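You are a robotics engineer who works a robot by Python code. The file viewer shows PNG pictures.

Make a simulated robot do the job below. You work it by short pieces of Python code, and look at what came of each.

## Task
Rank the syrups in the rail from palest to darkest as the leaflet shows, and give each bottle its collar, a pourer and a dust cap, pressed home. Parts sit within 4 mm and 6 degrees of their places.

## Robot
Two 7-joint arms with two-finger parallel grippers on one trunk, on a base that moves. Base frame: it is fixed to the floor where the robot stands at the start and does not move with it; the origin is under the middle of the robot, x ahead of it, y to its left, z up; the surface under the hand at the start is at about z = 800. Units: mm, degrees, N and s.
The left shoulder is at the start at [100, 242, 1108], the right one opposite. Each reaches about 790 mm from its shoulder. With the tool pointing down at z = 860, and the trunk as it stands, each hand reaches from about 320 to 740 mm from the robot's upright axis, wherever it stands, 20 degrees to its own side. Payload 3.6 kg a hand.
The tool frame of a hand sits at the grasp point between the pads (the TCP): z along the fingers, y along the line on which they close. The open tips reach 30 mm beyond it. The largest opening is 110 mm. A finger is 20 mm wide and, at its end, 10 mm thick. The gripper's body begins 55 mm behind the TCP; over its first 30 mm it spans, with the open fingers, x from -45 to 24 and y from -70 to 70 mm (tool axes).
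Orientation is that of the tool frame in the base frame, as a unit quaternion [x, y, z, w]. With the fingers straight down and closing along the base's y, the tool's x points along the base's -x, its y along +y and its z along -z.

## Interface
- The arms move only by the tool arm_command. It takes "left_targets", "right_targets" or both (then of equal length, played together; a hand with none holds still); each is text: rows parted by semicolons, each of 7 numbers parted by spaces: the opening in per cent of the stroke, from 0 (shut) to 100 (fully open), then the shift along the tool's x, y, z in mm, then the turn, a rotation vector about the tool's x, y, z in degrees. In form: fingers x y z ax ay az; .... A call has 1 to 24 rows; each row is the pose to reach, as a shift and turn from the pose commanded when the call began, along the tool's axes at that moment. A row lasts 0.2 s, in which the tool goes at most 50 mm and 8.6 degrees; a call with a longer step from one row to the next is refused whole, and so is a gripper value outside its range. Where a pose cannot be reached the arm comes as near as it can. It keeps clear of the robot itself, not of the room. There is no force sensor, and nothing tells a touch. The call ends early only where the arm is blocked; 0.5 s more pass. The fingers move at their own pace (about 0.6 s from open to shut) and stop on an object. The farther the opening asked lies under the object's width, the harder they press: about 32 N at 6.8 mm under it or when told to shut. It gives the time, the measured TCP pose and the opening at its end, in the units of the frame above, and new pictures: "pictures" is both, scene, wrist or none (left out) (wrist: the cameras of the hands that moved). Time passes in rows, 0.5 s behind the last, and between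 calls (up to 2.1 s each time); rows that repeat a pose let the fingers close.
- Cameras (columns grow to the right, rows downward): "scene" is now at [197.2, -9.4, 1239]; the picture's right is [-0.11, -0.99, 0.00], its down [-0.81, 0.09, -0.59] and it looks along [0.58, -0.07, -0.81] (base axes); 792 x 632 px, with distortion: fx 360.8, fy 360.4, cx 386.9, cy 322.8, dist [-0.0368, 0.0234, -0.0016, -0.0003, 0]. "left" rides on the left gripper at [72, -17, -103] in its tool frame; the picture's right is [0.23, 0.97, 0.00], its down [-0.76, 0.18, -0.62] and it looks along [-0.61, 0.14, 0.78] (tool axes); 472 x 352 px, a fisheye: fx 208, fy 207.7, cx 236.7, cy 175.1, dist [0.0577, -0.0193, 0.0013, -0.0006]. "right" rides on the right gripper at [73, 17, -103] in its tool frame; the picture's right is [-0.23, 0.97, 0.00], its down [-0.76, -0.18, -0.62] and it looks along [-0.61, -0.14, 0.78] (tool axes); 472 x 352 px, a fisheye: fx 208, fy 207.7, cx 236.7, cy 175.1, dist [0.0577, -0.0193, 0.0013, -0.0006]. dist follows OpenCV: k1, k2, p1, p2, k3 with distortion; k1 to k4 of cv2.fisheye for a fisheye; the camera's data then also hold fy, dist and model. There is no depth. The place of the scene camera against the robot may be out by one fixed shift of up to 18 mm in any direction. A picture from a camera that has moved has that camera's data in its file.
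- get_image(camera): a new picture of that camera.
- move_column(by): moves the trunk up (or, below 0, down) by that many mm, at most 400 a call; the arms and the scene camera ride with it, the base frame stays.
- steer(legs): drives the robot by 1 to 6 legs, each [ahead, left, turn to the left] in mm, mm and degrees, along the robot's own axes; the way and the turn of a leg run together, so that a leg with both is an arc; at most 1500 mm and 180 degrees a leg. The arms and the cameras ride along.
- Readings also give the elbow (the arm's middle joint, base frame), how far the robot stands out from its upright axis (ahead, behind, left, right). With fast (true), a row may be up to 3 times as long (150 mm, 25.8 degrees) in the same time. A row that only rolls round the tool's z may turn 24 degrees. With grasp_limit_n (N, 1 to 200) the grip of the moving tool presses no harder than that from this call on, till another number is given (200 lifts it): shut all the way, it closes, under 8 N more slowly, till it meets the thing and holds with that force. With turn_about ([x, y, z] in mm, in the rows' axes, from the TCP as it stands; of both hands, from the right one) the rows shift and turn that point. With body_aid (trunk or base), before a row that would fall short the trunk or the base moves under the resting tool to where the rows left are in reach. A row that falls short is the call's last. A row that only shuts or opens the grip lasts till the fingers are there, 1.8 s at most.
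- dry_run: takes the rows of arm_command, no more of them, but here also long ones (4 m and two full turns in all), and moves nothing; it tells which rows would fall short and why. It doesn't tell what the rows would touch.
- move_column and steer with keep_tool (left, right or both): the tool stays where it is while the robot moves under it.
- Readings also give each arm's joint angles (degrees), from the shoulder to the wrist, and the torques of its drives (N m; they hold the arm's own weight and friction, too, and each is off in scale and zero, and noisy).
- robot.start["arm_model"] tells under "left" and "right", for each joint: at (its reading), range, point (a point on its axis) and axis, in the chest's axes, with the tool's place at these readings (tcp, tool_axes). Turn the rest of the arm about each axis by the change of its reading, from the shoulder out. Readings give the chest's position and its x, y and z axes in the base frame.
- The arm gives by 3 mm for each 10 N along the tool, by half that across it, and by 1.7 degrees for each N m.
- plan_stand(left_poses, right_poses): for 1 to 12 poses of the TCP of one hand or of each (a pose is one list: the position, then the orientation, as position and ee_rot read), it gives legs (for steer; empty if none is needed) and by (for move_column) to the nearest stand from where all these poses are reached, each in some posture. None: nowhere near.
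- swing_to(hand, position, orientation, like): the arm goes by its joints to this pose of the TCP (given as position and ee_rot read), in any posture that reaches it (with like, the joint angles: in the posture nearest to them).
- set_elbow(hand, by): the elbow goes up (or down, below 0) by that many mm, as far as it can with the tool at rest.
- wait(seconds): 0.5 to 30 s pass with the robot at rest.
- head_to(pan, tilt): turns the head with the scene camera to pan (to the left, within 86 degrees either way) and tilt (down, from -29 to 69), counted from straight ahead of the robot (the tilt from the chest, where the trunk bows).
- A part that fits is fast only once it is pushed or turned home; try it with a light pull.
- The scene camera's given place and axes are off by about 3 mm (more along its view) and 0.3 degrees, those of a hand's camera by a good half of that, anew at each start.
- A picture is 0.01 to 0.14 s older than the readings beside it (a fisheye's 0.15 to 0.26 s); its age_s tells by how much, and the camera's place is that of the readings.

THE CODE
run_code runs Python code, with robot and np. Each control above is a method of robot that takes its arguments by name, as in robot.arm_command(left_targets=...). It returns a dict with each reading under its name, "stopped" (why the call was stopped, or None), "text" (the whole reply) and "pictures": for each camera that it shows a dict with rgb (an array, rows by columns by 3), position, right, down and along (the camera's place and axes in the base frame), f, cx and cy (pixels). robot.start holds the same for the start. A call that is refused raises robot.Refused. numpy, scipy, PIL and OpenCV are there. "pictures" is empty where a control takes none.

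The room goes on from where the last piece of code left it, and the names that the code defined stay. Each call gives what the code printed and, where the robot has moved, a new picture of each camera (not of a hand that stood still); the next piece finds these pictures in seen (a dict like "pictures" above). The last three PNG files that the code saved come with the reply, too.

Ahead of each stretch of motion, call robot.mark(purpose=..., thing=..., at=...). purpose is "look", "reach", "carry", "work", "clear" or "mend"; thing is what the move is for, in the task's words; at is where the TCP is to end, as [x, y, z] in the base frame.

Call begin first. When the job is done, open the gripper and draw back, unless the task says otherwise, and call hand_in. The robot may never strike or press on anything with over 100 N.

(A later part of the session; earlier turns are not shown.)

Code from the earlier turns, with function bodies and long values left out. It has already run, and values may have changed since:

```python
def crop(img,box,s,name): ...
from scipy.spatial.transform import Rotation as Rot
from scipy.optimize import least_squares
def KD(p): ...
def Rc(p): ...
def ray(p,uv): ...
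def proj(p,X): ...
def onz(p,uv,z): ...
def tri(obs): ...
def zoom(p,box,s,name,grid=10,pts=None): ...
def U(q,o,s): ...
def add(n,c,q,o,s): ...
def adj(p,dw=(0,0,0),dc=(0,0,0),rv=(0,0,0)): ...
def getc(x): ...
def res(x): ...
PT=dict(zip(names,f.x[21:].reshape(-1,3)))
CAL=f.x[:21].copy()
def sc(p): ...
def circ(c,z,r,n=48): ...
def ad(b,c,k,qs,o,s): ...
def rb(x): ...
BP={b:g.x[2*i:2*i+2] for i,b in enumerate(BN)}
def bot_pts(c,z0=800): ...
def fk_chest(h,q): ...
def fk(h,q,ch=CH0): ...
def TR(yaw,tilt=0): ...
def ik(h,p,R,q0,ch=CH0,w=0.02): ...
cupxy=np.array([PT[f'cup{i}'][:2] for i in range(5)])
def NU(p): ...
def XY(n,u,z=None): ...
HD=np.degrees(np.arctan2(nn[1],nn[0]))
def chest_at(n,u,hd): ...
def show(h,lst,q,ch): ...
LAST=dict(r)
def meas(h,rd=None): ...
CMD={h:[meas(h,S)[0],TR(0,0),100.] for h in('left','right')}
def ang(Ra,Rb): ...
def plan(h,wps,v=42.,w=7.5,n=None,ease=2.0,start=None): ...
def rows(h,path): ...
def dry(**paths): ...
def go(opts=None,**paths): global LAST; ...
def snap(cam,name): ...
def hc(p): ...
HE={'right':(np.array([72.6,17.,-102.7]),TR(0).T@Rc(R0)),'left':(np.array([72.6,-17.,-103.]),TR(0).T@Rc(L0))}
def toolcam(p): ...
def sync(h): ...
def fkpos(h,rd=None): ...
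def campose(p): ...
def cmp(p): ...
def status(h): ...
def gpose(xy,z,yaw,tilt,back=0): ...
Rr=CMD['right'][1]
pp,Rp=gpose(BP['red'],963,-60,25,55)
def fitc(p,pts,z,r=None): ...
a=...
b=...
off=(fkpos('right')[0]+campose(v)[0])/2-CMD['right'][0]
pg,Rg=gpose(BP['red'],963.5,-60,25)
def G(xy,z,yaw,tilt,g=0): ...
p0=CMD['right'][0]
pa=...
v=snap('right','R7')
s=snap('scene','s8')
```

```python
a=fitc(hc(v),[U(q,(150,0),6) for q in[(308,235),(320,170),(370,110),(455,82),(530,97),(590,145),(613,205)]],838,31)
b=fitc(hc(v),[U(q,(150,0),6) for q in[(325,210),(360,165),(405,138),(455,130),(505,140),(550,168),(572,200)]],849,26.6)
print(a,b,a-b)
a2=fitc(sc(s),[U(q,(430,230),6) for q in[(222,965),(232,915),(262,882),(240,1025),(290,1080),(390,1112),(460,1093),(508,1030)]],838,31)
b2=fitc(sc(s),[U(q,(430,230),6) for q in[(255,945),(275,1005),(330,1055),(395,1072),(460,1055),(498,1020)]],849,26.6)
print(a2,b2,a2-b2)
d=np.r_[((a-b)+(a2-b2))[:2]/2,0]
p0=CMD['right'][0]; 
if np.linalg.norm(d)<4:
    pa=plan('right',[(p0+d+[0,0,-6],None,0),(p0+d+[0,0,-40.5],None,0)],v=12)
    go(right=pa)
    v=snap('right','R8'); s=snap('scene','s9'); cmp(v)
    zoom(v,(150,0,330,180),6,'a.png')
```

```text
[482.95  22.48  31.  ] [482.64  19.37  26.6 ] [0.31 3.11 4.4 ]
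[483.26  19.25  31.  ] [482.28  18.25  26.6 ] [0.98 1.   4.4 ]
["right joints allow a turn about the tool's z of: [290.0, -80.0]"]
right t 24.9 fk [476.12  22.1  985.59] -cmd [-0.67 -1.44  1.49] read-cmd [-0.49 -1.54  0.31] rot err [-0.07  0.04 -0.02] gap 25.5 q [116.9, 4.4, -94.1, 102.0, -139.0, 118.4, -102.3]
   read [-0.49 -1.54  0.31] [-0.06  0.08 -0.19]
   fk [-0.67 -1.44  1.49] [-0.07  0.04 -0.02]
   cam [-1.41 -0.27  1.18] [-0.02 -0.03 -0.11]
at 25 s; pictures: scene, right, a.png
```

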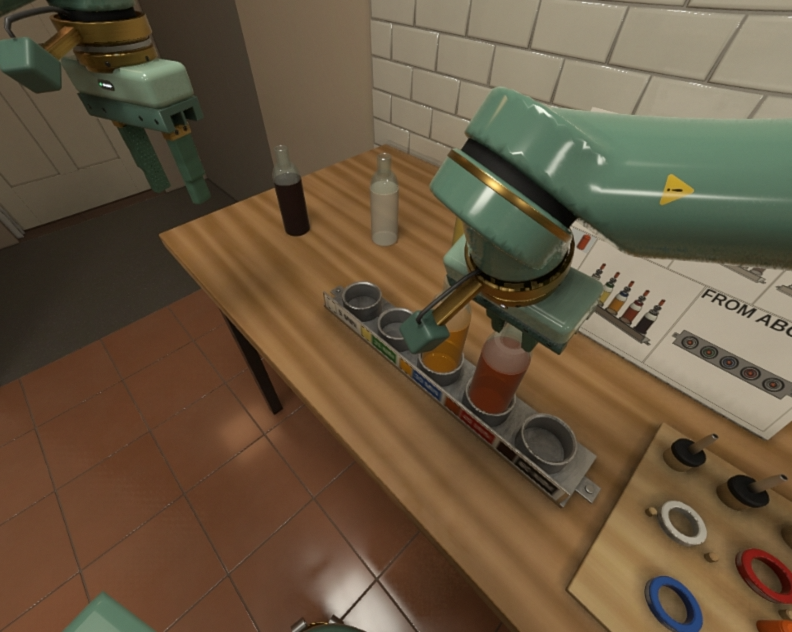

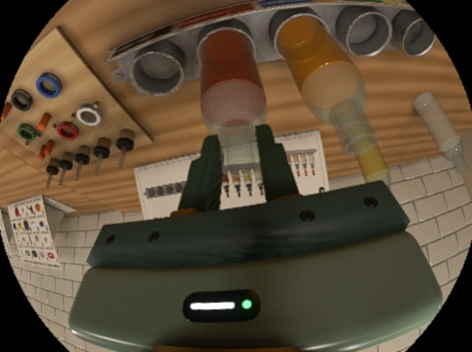

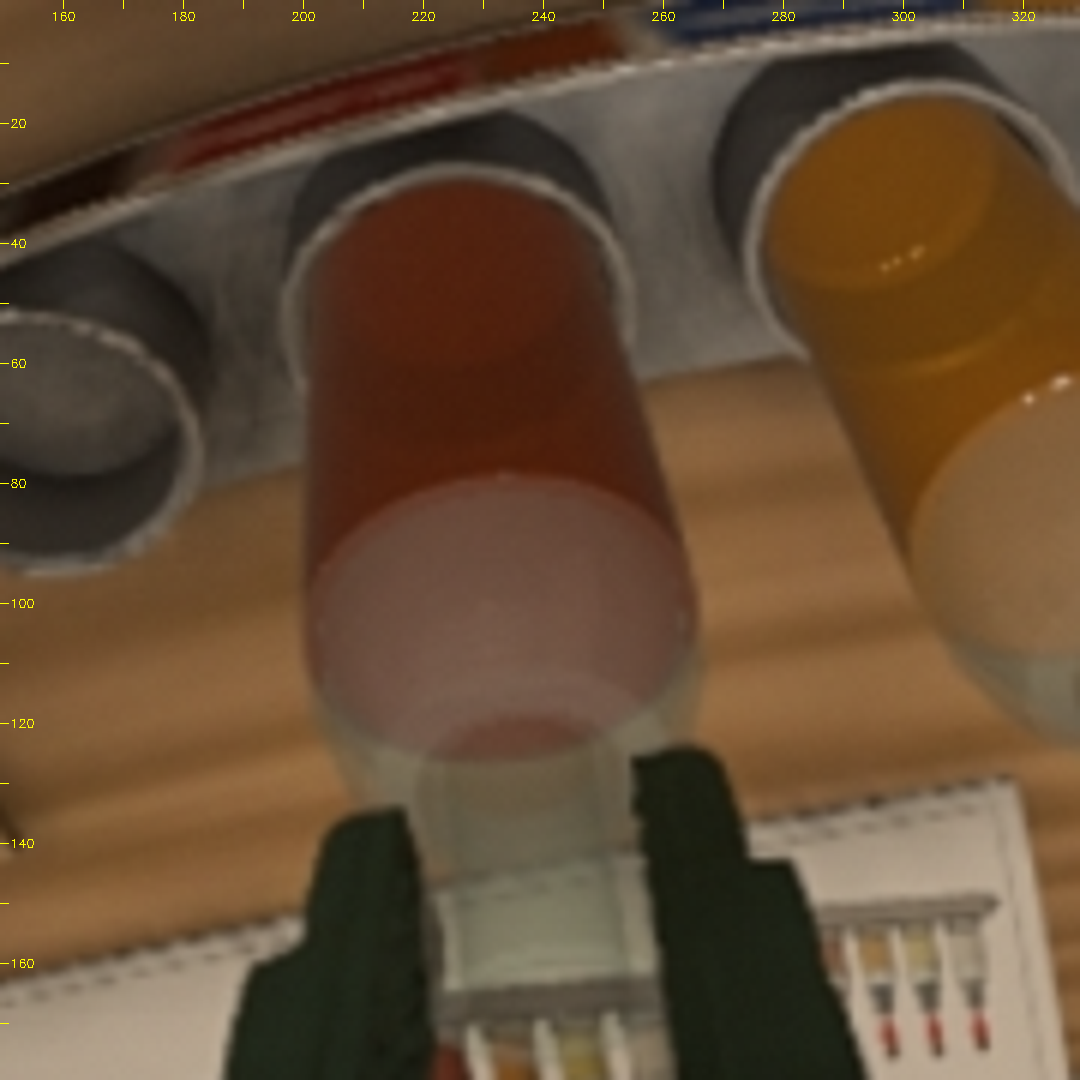

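```python
p0,Rr,_=CMD['right']
robot.mark(purpose="clear",thing="red syrup bottle",at=[400,-440,1050])
go(right=[(p0+[0,0,1],Rr,0),(p0+[0,0,1],Rr,48)])
p0=CMD['right'][0]
pa=plan('right',[(p0+[-8,3,35],None,48),(p0+[-25,-40,68],TR(-24,22),52),([400,-440,1050],TR(-50,0),60)],v=46)
print(len(pa),dry(right=pa))
go(right=pa)
snap('right','R9'); snap('scene','s10')
th=np.radians(HD); d=XY(30,295)-np.array(LAST['robot x, y, heading'][:2])
V=np.array([[np.sin(th),-(1-np.cos(th))],[1-np.cos(th),np.sin(th)]])/th
leg=np.linalg.solve(V,d); print(leg)
robot.mark(purpose="reach",thing="dark syrup bottle",at=[*BP['dark'].round(1),1060])
r=robot.steer(legs=[[float(round(leg[0])),float(round(leg[1])),float(round(HD,1))]]); LAST=r; print(r['text']); print(NU(np.array(r['robot x, y, heading'])))
```

```text
["right joints allow a turn about the tool's z of: [290.0, -80.0]"]
right t 25.7 fk [476.49  22.1  985.64] -cmd [-0.3  -1.44  0.55] read-cmd [-0.29 -1.24 -0.79] rot err [-0.05  0.02 -0.11] gap 52.7 q [116.9, 4.4, -94.1, 101.9, -139.0, 118.4, -102.3]
14 every row is in reach
["right joints allow a turn about the tool's z of: [330.0, -10.0]"]
right t 29.0 fk [ 399.38 -442.75 1050.87] -cmd [-0.62 -2.75  0.87] read-cmd [-0.7 -2.2  0.3] rot err [-0.01 -0.01  0.26] gap 65.8 q [134.0, 84.4, -97.0, 112.0, -134.7, 143.9, -157.5]
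[ 87.72 283.23]
time: 31.1
left_position: [729.5, 493.5, 1062.5]
left_ee_rot: [0.185, 0.983, 0.001, -0.002]
left_finger_gap: 55.0
left_joint angles: [121.7, 72.1, -86.1, 98.0, 156.1, -143.7, 84.5]
left_joint torques: [8.81, -1.41, 6.61, -1.31, -0.18, 0.02, -0.01]
left_elbow: [532.1, 675.5, 1146.5]
right_position: [351.8, -294.7, 1050.6]
right_ee_rot: [0.58, 0.815, -0.001, -0.001]
right_finger_gap: 65.8
right_joint angles: [134.0, 84.3, -97.1, 112.1, -134.8, 144.0, -157.4]
right_joint torques: [7.01, -6.83, 6.18, -0.81, 0.11, 0.01, 0.11]
right_elbow: [82.9, -305.7, 1135.0]
trunk travel left (down, up): [-222.0, 541.0]
robot x, y, heading: [135.7, 262.1, -21.2]
stands out: [517.0, 306.0, 592.0, 613.0]
chest position: [213.8, 232.1, 1109.4]
chest axes: [[0.9082, -0.3522, -0.226], [0.3616, 0.9323, 0.0005], [0.2105, -0.0822, 0.9741]]
head pan, tilt: [25.1, 48.1]
[ 31.12 293.5 ]
at 31 s; pictures: scene, right, left
```

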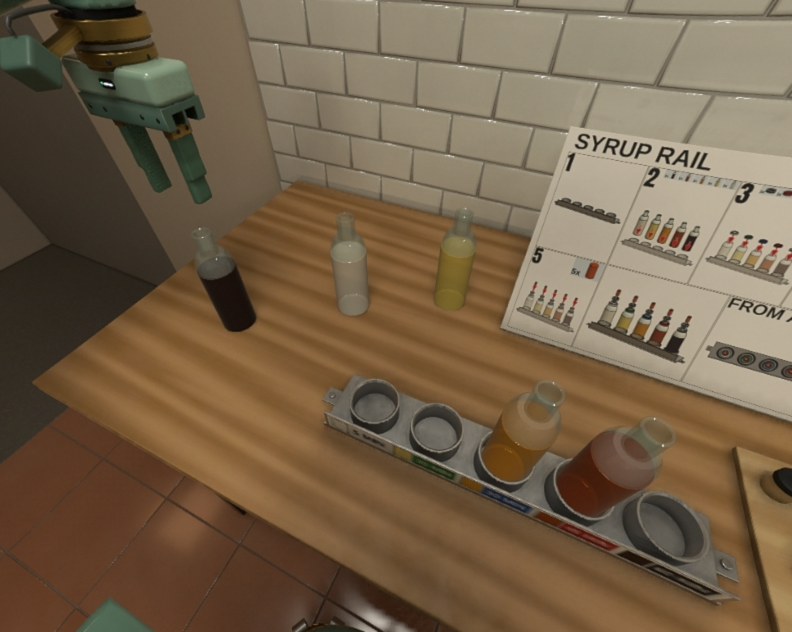

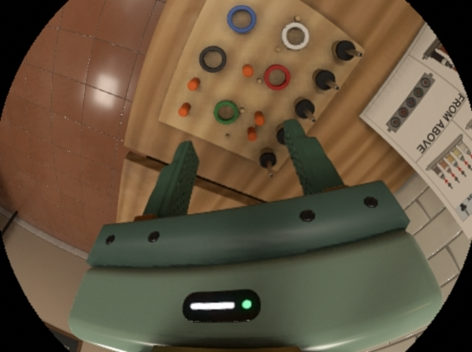

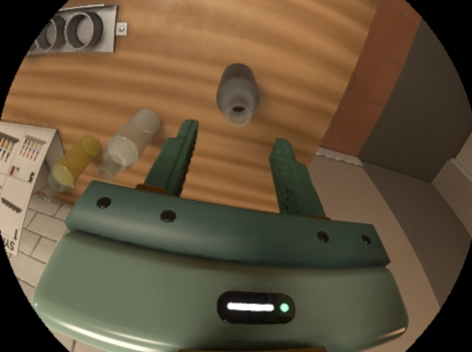

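```python
def sc(p):
    hd=p['rd']['robot x, y, heading'][2] if 'rd' in p else 0
    return adj(p,Rot.from_euler('z',hd,degrees=True).apply(CAL[0:3]),CAL[3:6],CAL[6:9])
s=snap('scene','s11'); vl=snap('left','L2'); vr=snap('right','R10')
def resync(h,view=None):
    ps=[fkpos(h),meas(h)]+([campose(view)] if view else [])
    CMD[h][0]=np.average([p for p,_ in ps],axis=0,weights=[2,1,1][:len(ps)]); CMD[h][1]=Rot.from_matrix([R for _,R in ps]).mean().as_matrix()
resync('left',vl); resync('right',vr); cmp(vl); cmp(vr)
zoom(s,(170,190,760,610),2.6,'a.png',pts=proj(sc(s),np.vstack([circ(c,838,31) for c in cupxy]+[bot_pts(BP[b]) for b in('dark','clear','yel')])))
zoom(vl,(0,0,300,210),5,'b.png',pts=proj(hc(vl),np.vstack([circ(c,838,31) for c in cupxy]+[bot_pts(BP[b]) for b in('dark','clear','yel')])))
zoom(vr,(160,0,380,190),6,'c.png',pts=proj(hc(vr),np.vstack([PT[k] for k in PT if k[:3]!='cup'])))
def dG(xy,z,yaw,tilt,g=0): return G(xy,z,HD+yaw,tilt,g)
for tl in (15,20,25):
  pa=plan('left',[dG(BP['dark'],963,0,tl,46),dG(BP['dark'],1030,0,tl),dG(XY(540,560),1030,-10,tl),dG(XY(545,280),1030,-25,tl),dG(XY(520,130),1030,-35,tl),dG(cupxy[4],1020,-35,tl),dG(cupxy[4],971,-35,tl)])
  print(tl,dry(left=pa))
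  pa=plan('left',[dG(BP['dark'],963,0,tl,46),dG(BP['dark'],1030,0,tl),dG(XY(400,560),1030,-10,tl),dG(XY(345,280),1030,-25,tl),dG(XY(360,130),1030,-35,tl),dG(cupxy[4],1020,-35,tl),dG(cupxy[4],971,-35,tl)])
  print(tl,'front',dry(left=pa))
```

```text
read [ 0.53  0.05 -0.06] [ 0.05 -0.01  0.04]
   fk [-0.76  0.21 -0.31] [-0.05  0.04  0.05]
   cam [ 0.99 -0.48  0.68] [ 0.   -0.03 -0.09]
   read [ 1.2  -0.32  0.13] [0.04 0.01 0.01]
   fk [-0.43  0.08 -0.18] [-0.01  0.01 -0.07]
   cam [-0.35  0.16  0.23] [-0.03 -0.01  0.06]
15 every row is in reach
15 front left hand would fall short: row 11, 12, 13, 14 (row 11: joint 4 at its end (1 is at the shoulder); short by 21.0 mm and 1.0 degrees; another posture of the arm reaches the last pose; with body_aid the robot looks for a place from which the rows are in reach)
20 every row is in reach
20 front left hand would fall short: row 10, 11, 12, 13, 14, 15, 16, 17, 18 (row 10: joint 4 at its end (1 is at the shoulder); short by 10.0 mm and 0.0 degrees; another posture of the arm reaches the last pose; with body_aid the robot looks for a place from which the rows are in reach)
25 every row is in reach
25 front left hand would fall short: row 9, 10, 11, 12, 13, 14, 15, 16, 17, 18, 19, 20 (row 9: joint 4 at its end (1 is at the shoulder); short by 6.0 mm and 0.0 degrees; another posture of the arm reaches the last pose; with body_aid the robot looks for a place from which the rows are in reach)
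at 31 s; pictures: scene, a.png, b.png, c.png
```

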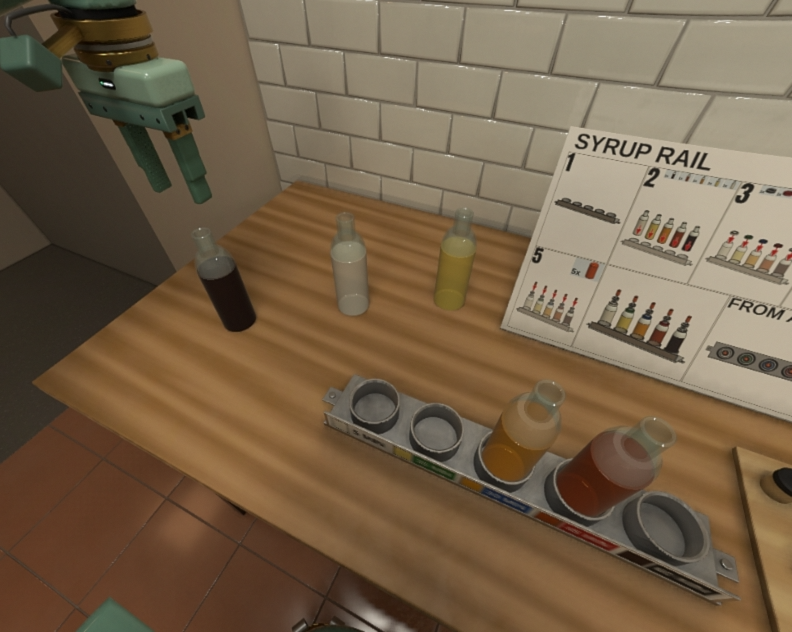

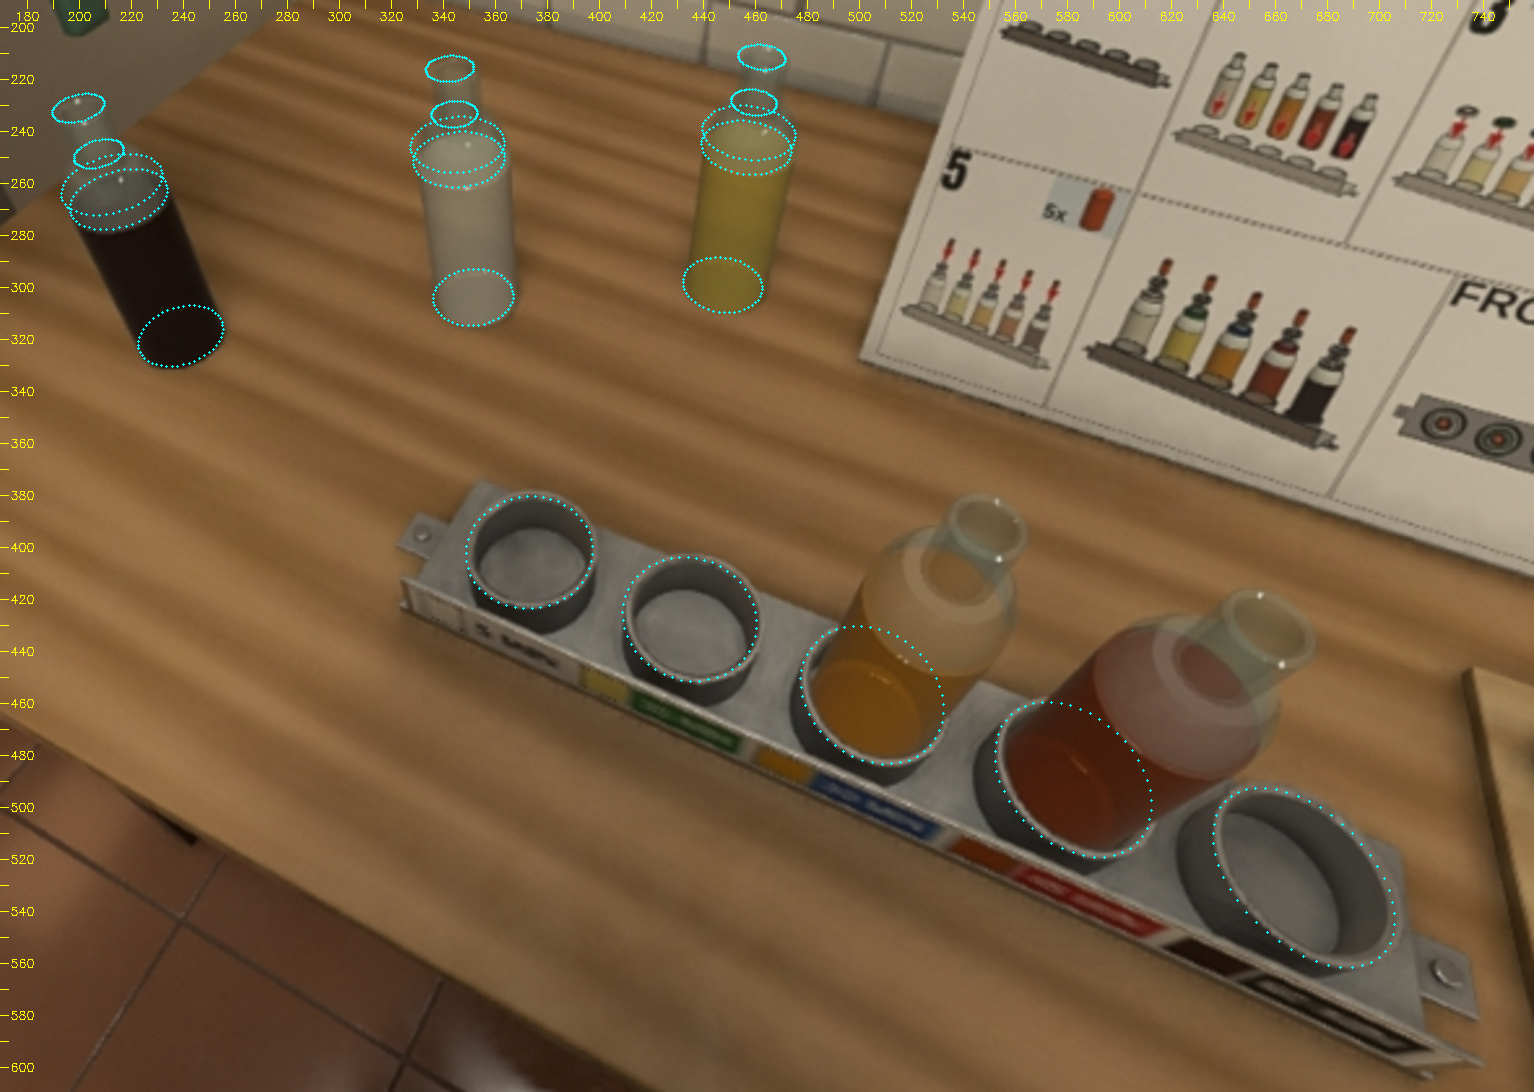

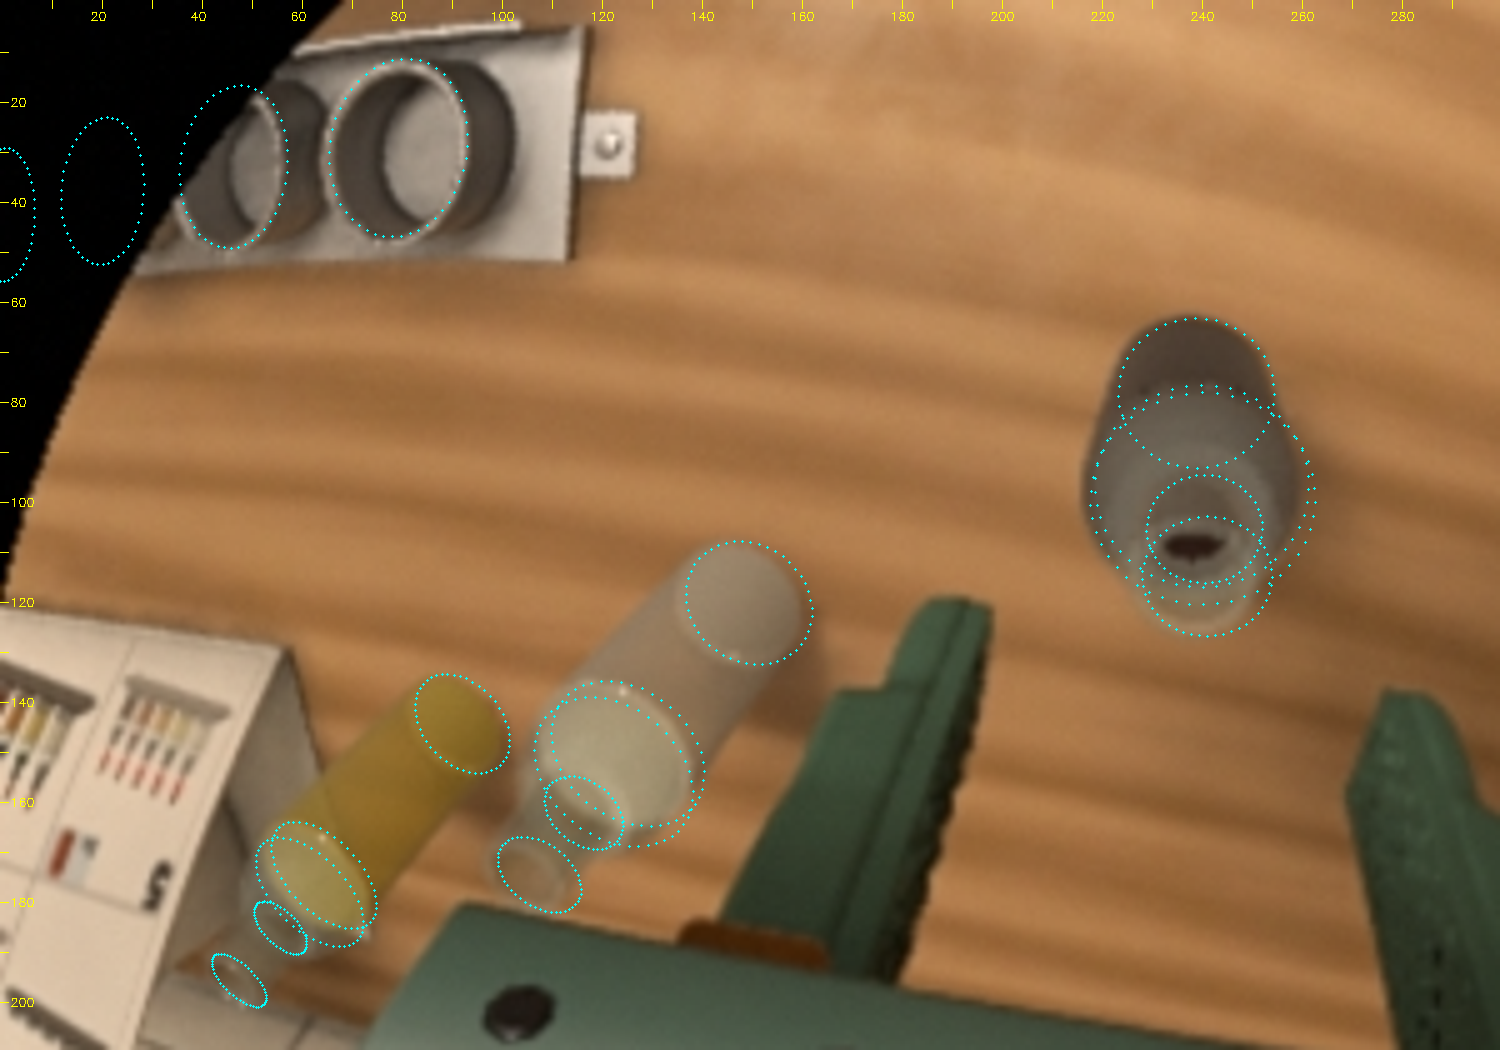

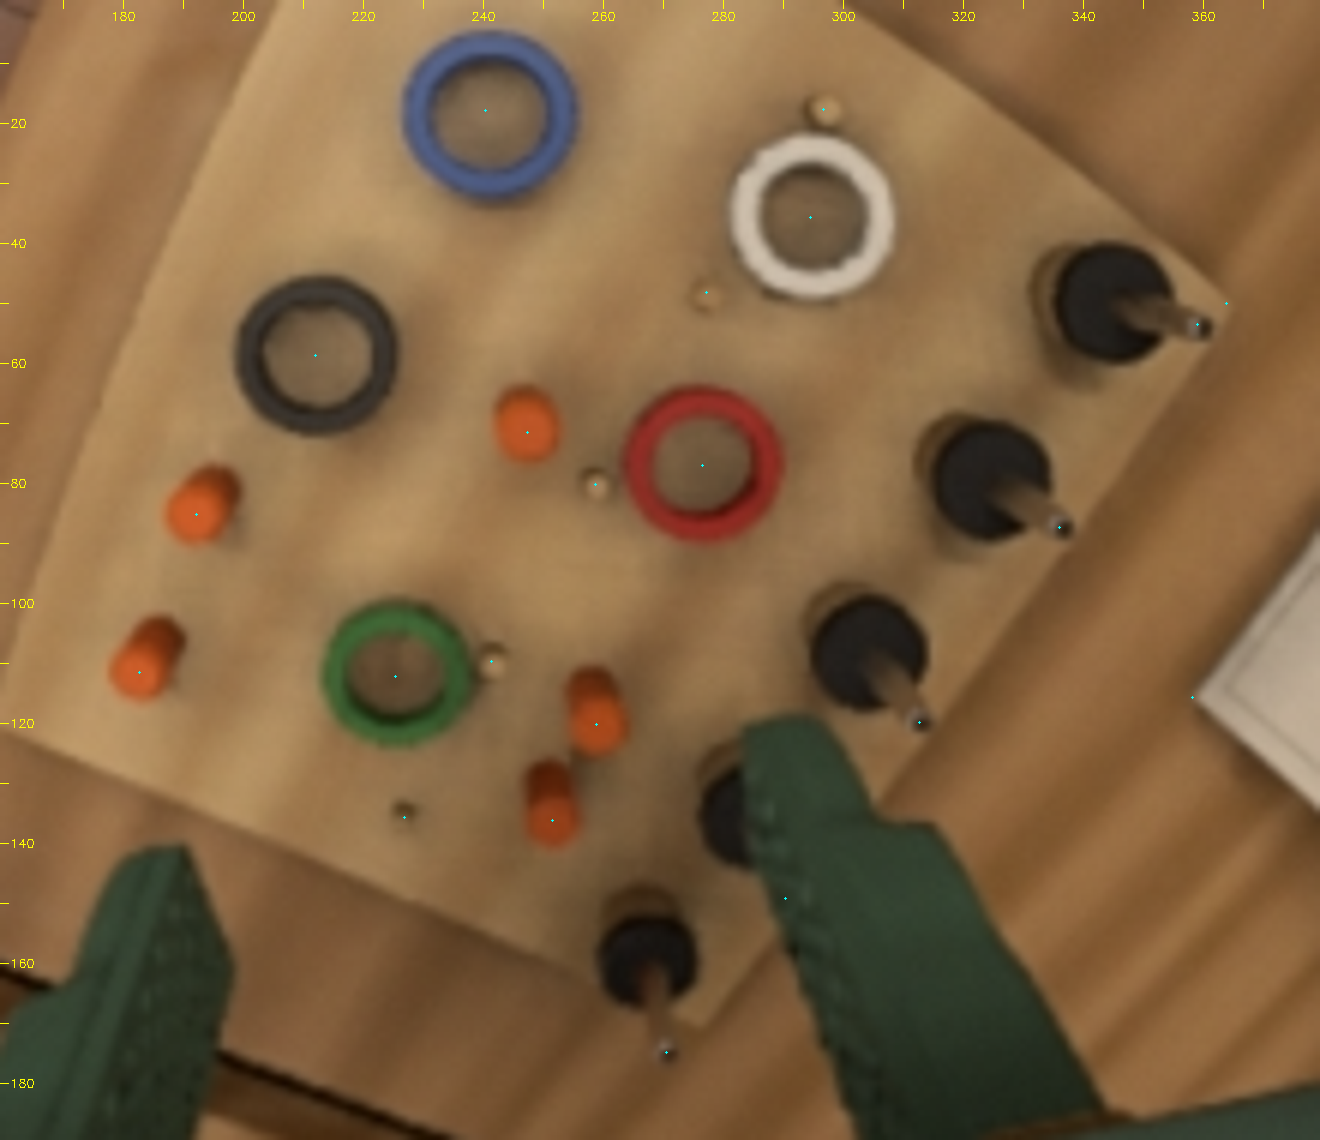

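```python
def fixcam(p,w=(2,1,1)):
    """hand view with its pose averaged over joints, reading and camera data"""
    h=p['cam']; ps=[fkpos(h,p['rd']),meas(h,p['rd']),campose(p)]
    t=np.average([a for a,_ in ps],axis=0,weights=w); R=Rot.from_matrix([b for _,b in ps]).mean(weights=(1,.5,2)).as_matrix()
    q=dict(p); q['position']=t+R@HE[h][0]; q['right'],q['down'],q['along']=(R@HE[h][1]).T; q['tool']=(t,R); return hc(q)
zoom(vl,(205,55,275,135),12,'a.png')
zoom(s,(180,200,490,340),5,'b.png')
```

```text
at 31 s; pictures: a.png, b.png
```

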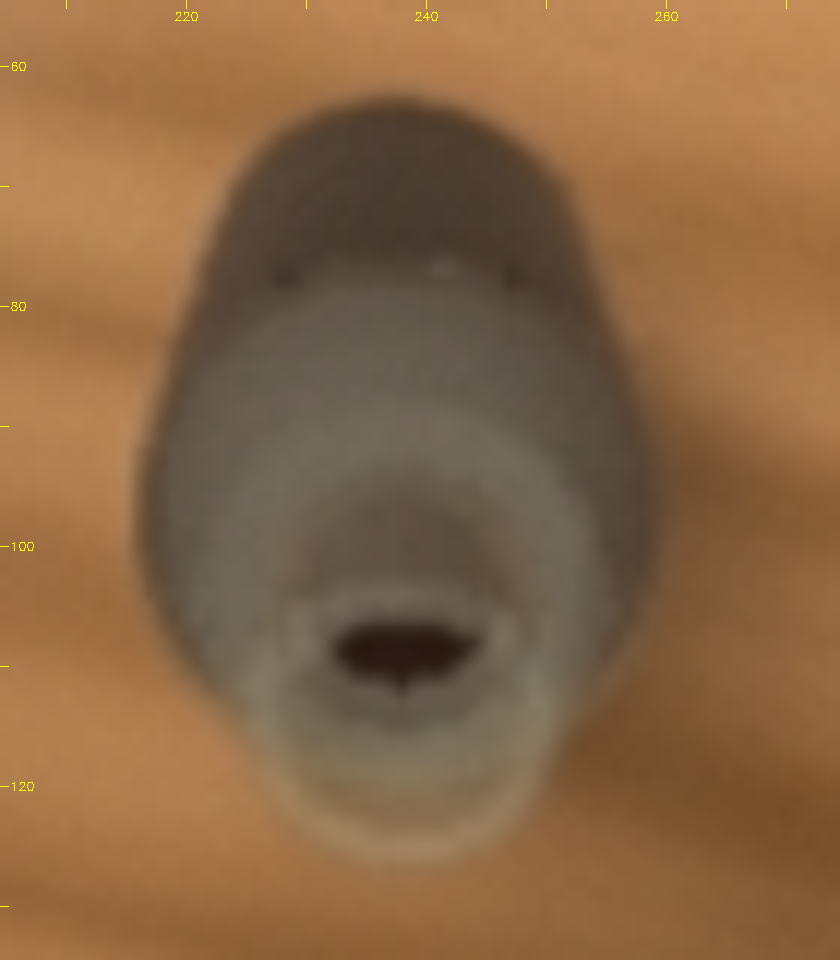

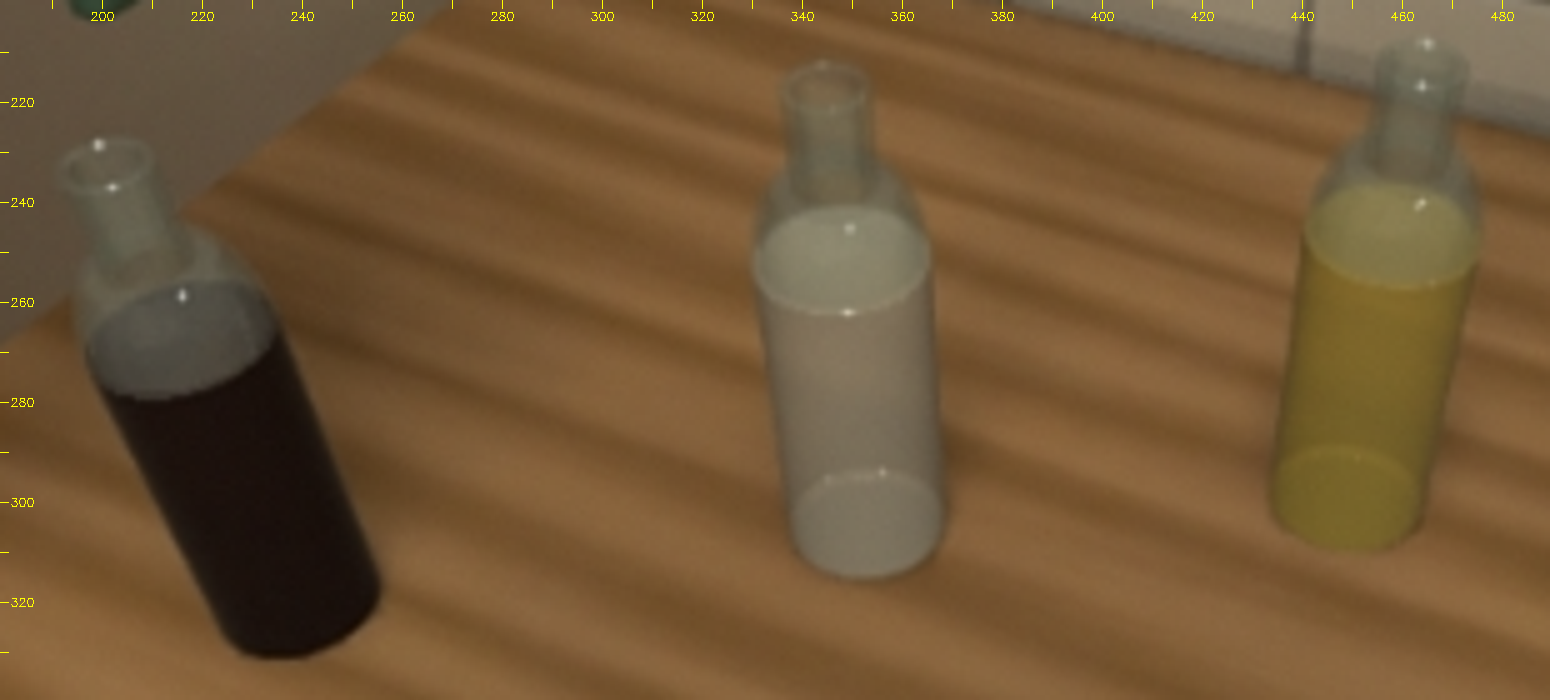

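```python
fl=fixcam(vl)
a=fitc(fl,[U(q,(205,55),12) for q in[(232,190),(290,122),(395,93),(490,120),(560,180)]],801.5,26.6)
b=fitc(fl,[U(q,(205,55),12) for q in[(255,730),(290,830),(400,878),(510,835),(560,730),(410,578)]],973.5,12.8)
c=fitc(sc(s),[U(q,(180,200),5) for q in[(88,355),(115,310),(200,281),(260,295),(276,330),(235,378),(160,398),(110,390)]],914.5,26.2)
print('dark',a,b,c,BP['dark'])
c2=fitc(sc(s),[U(q,(180,200),5) for q in[(757,262),(790,220),(850,205),(910,222),(930,255),(900,298),(845,312),(785,300)]],914.5,26.2); print('clear',c2,BP['clear'])
c3=fitc(sc(s),[U(q,(180,200),5) for q in[(1306,230),(1335,193),(1390,183),(1455,205),(1476,245),(1450,280),(1400,287),(1335,268)]],914.5,26.2); print('yel',c3,BP['yel'])
BP['dark']=(a[:2]+b[:2]+c[:2])/3; BP['clear']=c2[:2]; BP['yel']=c3[:2]
pg,Rg=gpose(BP['dark'],962.5,HD,15)
robot.mark(purpose="reach",thing="dark syrup bottle",at=pg.round(1).tolist())
pa=plan('left',[(pg-35*Rg[:,2],TR(HD,13),48),(pg,Rg,46)],v=25); pa+=[(pg,Rg,0)]
print(dry(left=pa))
go(left=pa)
v=snap('left','L3'); cmp(v)
zoom(v,(170,20,320,210),6,'a.png',pts=proj(fixcam(v),bot_pts(BP['dark'])))
```

```text
dark [730.85 495.56  26.6 ] [732.68 494.87  12.8 ] [731.08 494.75  26.2 ] [733.91 496.95]
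clear [780.69 309.33  26.2 ] [781.55 312.93]
yel [803.58 144.36  26.2 ] [804.19 146.56]
every row is in reach
["left joints allow a turn about the tool's z of: [230.0, -110.0]"]
left t 33.4 fk [727.11 498.11 977.19] -cmd [-0.81  1.64  0.2 ] read-cmd [ 0.48  0.03 -1.29] rot err [0.17 0.05 0.25] gap 26.1 q [103.6, 85.1, -80.0, 114.9, 120.0, -104.9, 62.9]
   read [ 0.48  0.03 -1.29] [0.12 0.13 0.29]
   fk [-0.81  1.64  0.2 ] [0.17 0.05 0.25]
   cam [-0.5  -0.44  0.86] [ 0.09 -0.05  0.03]
at 33 s; pictures: scene, left, a.png
```

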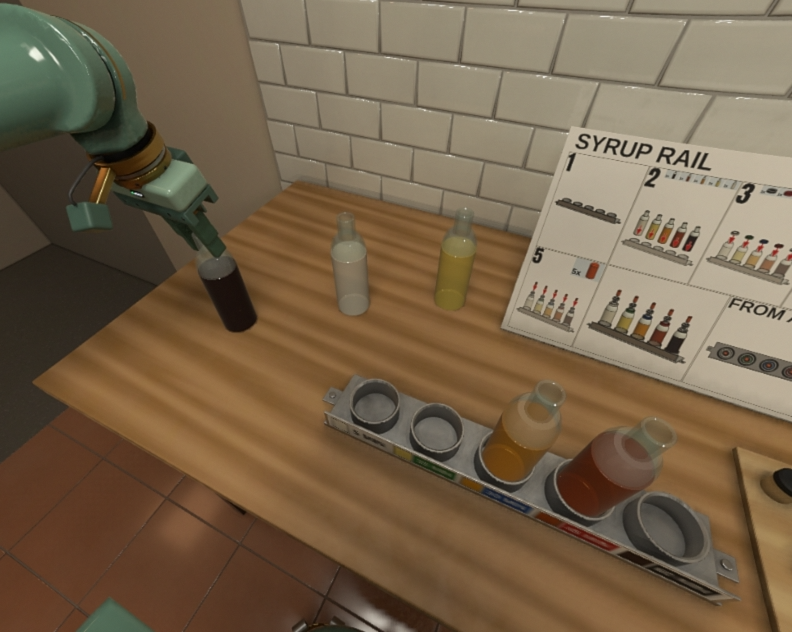

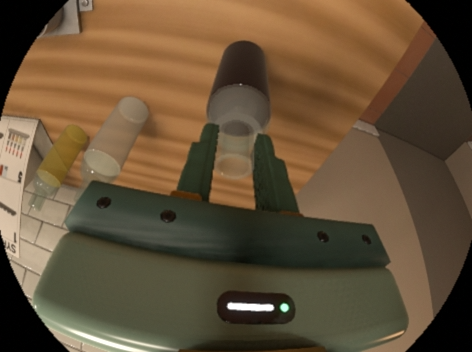

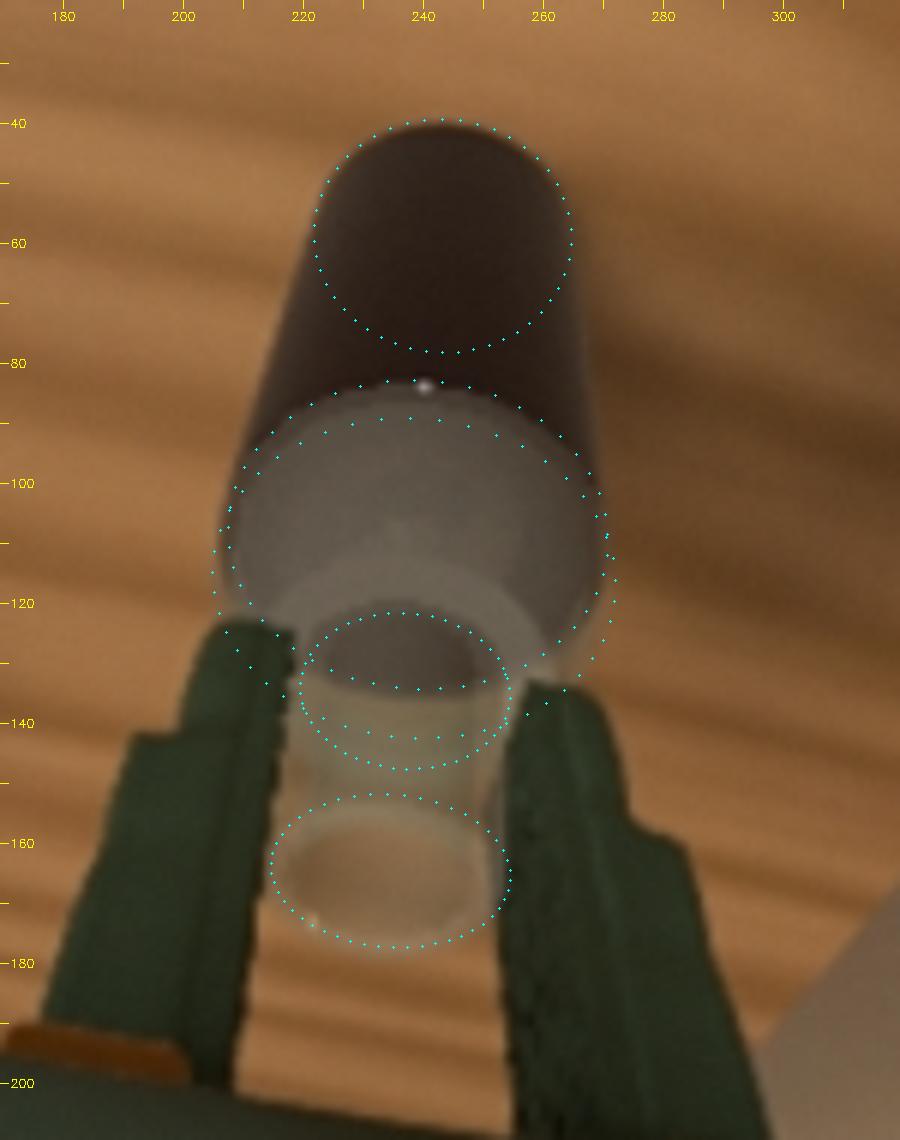

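```python
p0=CMD['left'][0]
pa=plan('left',[(p0+[0,0,28],None,0),dG(XY(505,660),1022,-4,15),dG(XY(525,450),1028,-14,15),dG(XY(540,270),1028,-24,15),dG(XY(530,175),1028,-30,15),dG(XY(490,116),1025,-34,15),dG(cupxy[4],1010,-35,15)],v=40)
print(len(pa),dry(left=pa)); print([NU(p+15*R[:,2]).round() for p,R,g in pa])
robot.mark(purpose="carry",thing="dark syrup bottle",at=gpose(cupxy[4],970,HD-35,15)[0].round(1).tolist())
go(left=pa)
v=snap('left','L4'); s=snap('scene','s12'); cmp(v)
zoom(v,(160,0,320,160),7,'a.png',pts=proj(fixcam(v),np.vstack([circ(c,838,31) for c in cupxy]))); zoom(s,(600,400,792,600),5.5,'b.png',pts=proj(sc(s),np.vstack([circ(cupxy[4],838,31),bot_pts(cupxy[4],847.5)])))
```

```text
20 every row is in reach
[array([501., 727.]), array([502., 722.]), array([503., 686.]), array([506., 646.]), array([509., 607.]), array([513., 567.]), array([517., 527.]), array([521., 487.]), array([525., 448.]), array([529., 408.]), array([534., 368.]), array([537., 329.]), array([540., 289.]), array([540., 249.]), array([537., 209.]), array([528., 170.]), array([511., 134.]), array([479., 112.]), array([451., 108.]), array([442., 108.])]
["left joints allow a turn about the tool's z of: [290.0, -110.0]"]
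left t 38.5 fk [ 449.56  -56.89 1024.4 ] -cmd [ 0.73 -0.23 -0.09] read-cmd [1.27 0.66 0.31] rot err [0.03 0.17 0.25] gap 26.1 q [116.3, -15.3, -81.9, 83.2, 123.5, -108.7, 99.4]
   read [1.27 0.66 0.31] [0.15 0.22 0.39]
   fk [ 0.73 -0.23 -0.09] [0.03 0.17 0.25]
   cam [ 0.32 -0.36  0.07] [0.08 0.12 0.32]
at 39 s; pictures: scene, left, a.png, b.png
```

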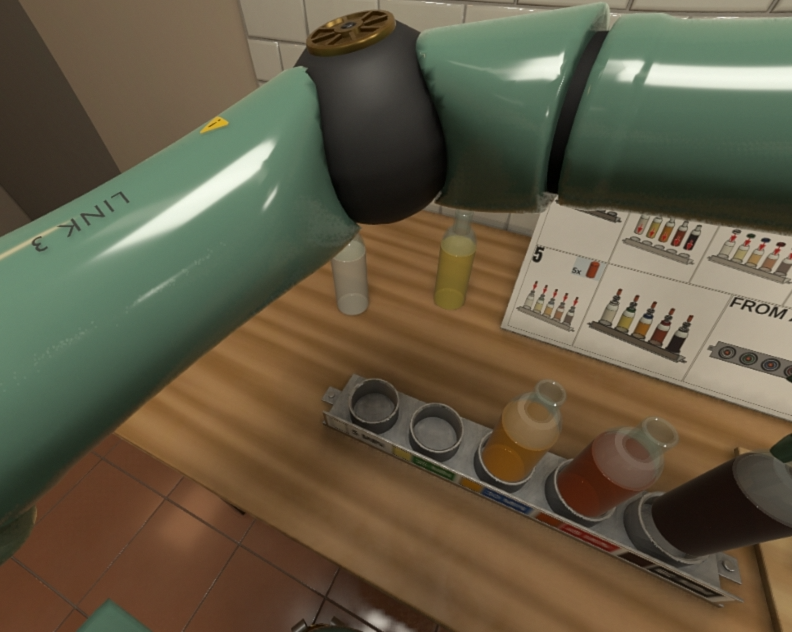

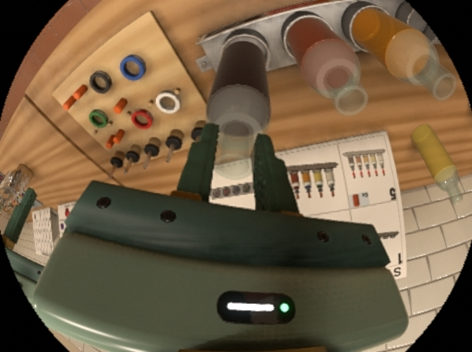

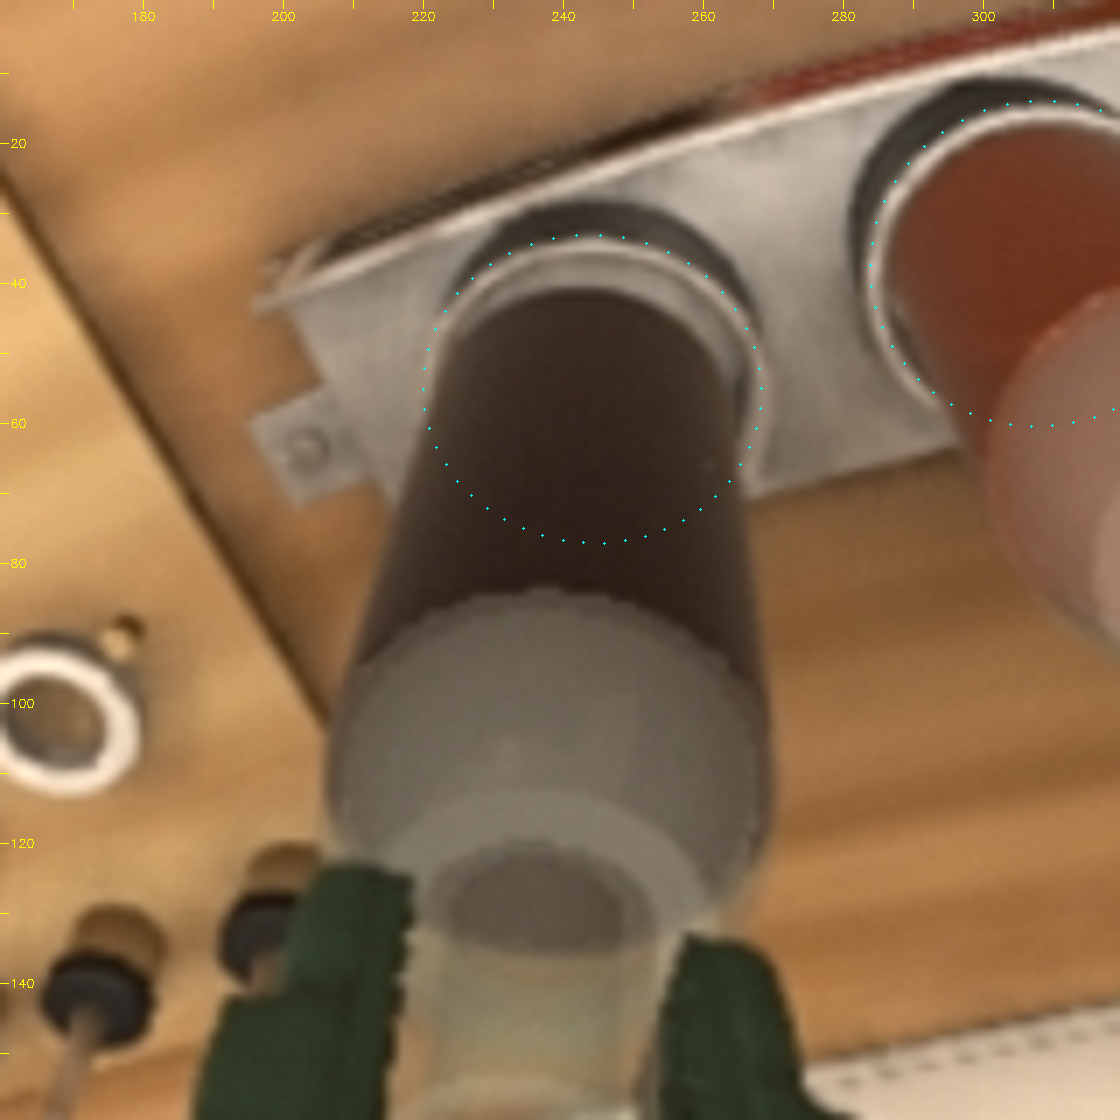

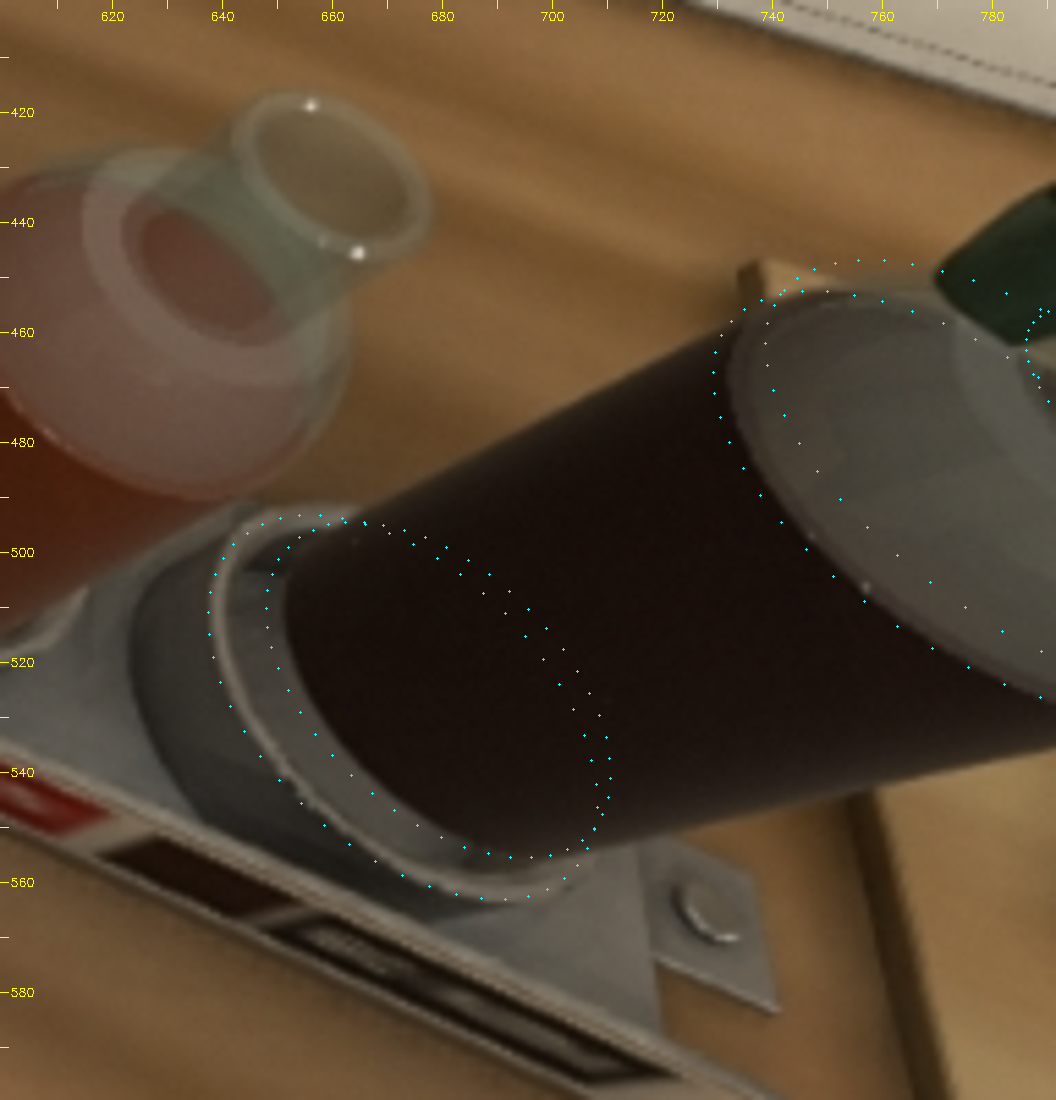

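```python
fv=fixcam(v)
a=fitc(fv,[U(q,(160,0),7) for q in[(443,330),(480,282),(535,252),(590,244),(660,258),(720,295),(757,360),(757,430)]],838,31)
b=fitc(fv,[U(q,(160,0),7) for q in[(445,360),(480,318),(530,293),(580,286),(640,297),(695,332),(728,385)]],849,26.6)
print(a,b,a-b)
a2=fitc(sc(s),[U(q,(600,400),5.5) for q in[(310,513),(250,530),(218,600),(240,705),(305,797),(400,868),(500,893),(570,878)]],838,31)
b2=fitc(sc(s),[U(q,(600,400),5.5) for q in[(305,550),(284,615),(305,695),(360,775),(440,835),(520,857)]],849,26.6)
print(a2,b2,a2-b2)
d=np.r_[((a-b)+(a2-b2))[:2]/2,0]
p0=CMD['left'][0]; 
if np.linalg.norm(d)<4:
    pa=plan('left',[(p0+d+[0,0,-6],None,0),(p0+d+[0,0,-40.5],None,0)],v=12)
    go(left=pa)
    v=snap('left','L5'); s=snap('scene','s13'); cmp(v)
    zoom(v,(160,0,320,160),7,'a.png')
```

```text
[452.52 -60.76  31.  ] [451.37 -62.09  26.6 ] [1.14 1.33 4.4 ]
[451.6  -61.59  31.  ] [450.45 -62.58  26.6 ] [1.15 0.99 4.4 ]
["left joints allow a turn about the tool's z of: [290.0, -100.0]"]
left t 40.2 fk [450.79 -55.97 984.76] -cmd [ 0.81 -0.47  0.77] read-cmd [1.33 0.3  1.61] rot err [0.05 0.18 0.23] gap 26.1 q [111.8, -14.8, -85.2, 85.6, 117.8, -105.3, 99.3]
   read [1.33 0.3  1.61] [0.15 0.22 0.39]
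   fk [ 0.81 -0.47  0.77] [0.05 0.18 0.23]
   cam [2.48 0.34 0.82] [0.07 0.17 0.3 ]
at 40 s; pictures: scene, left, a.png
```

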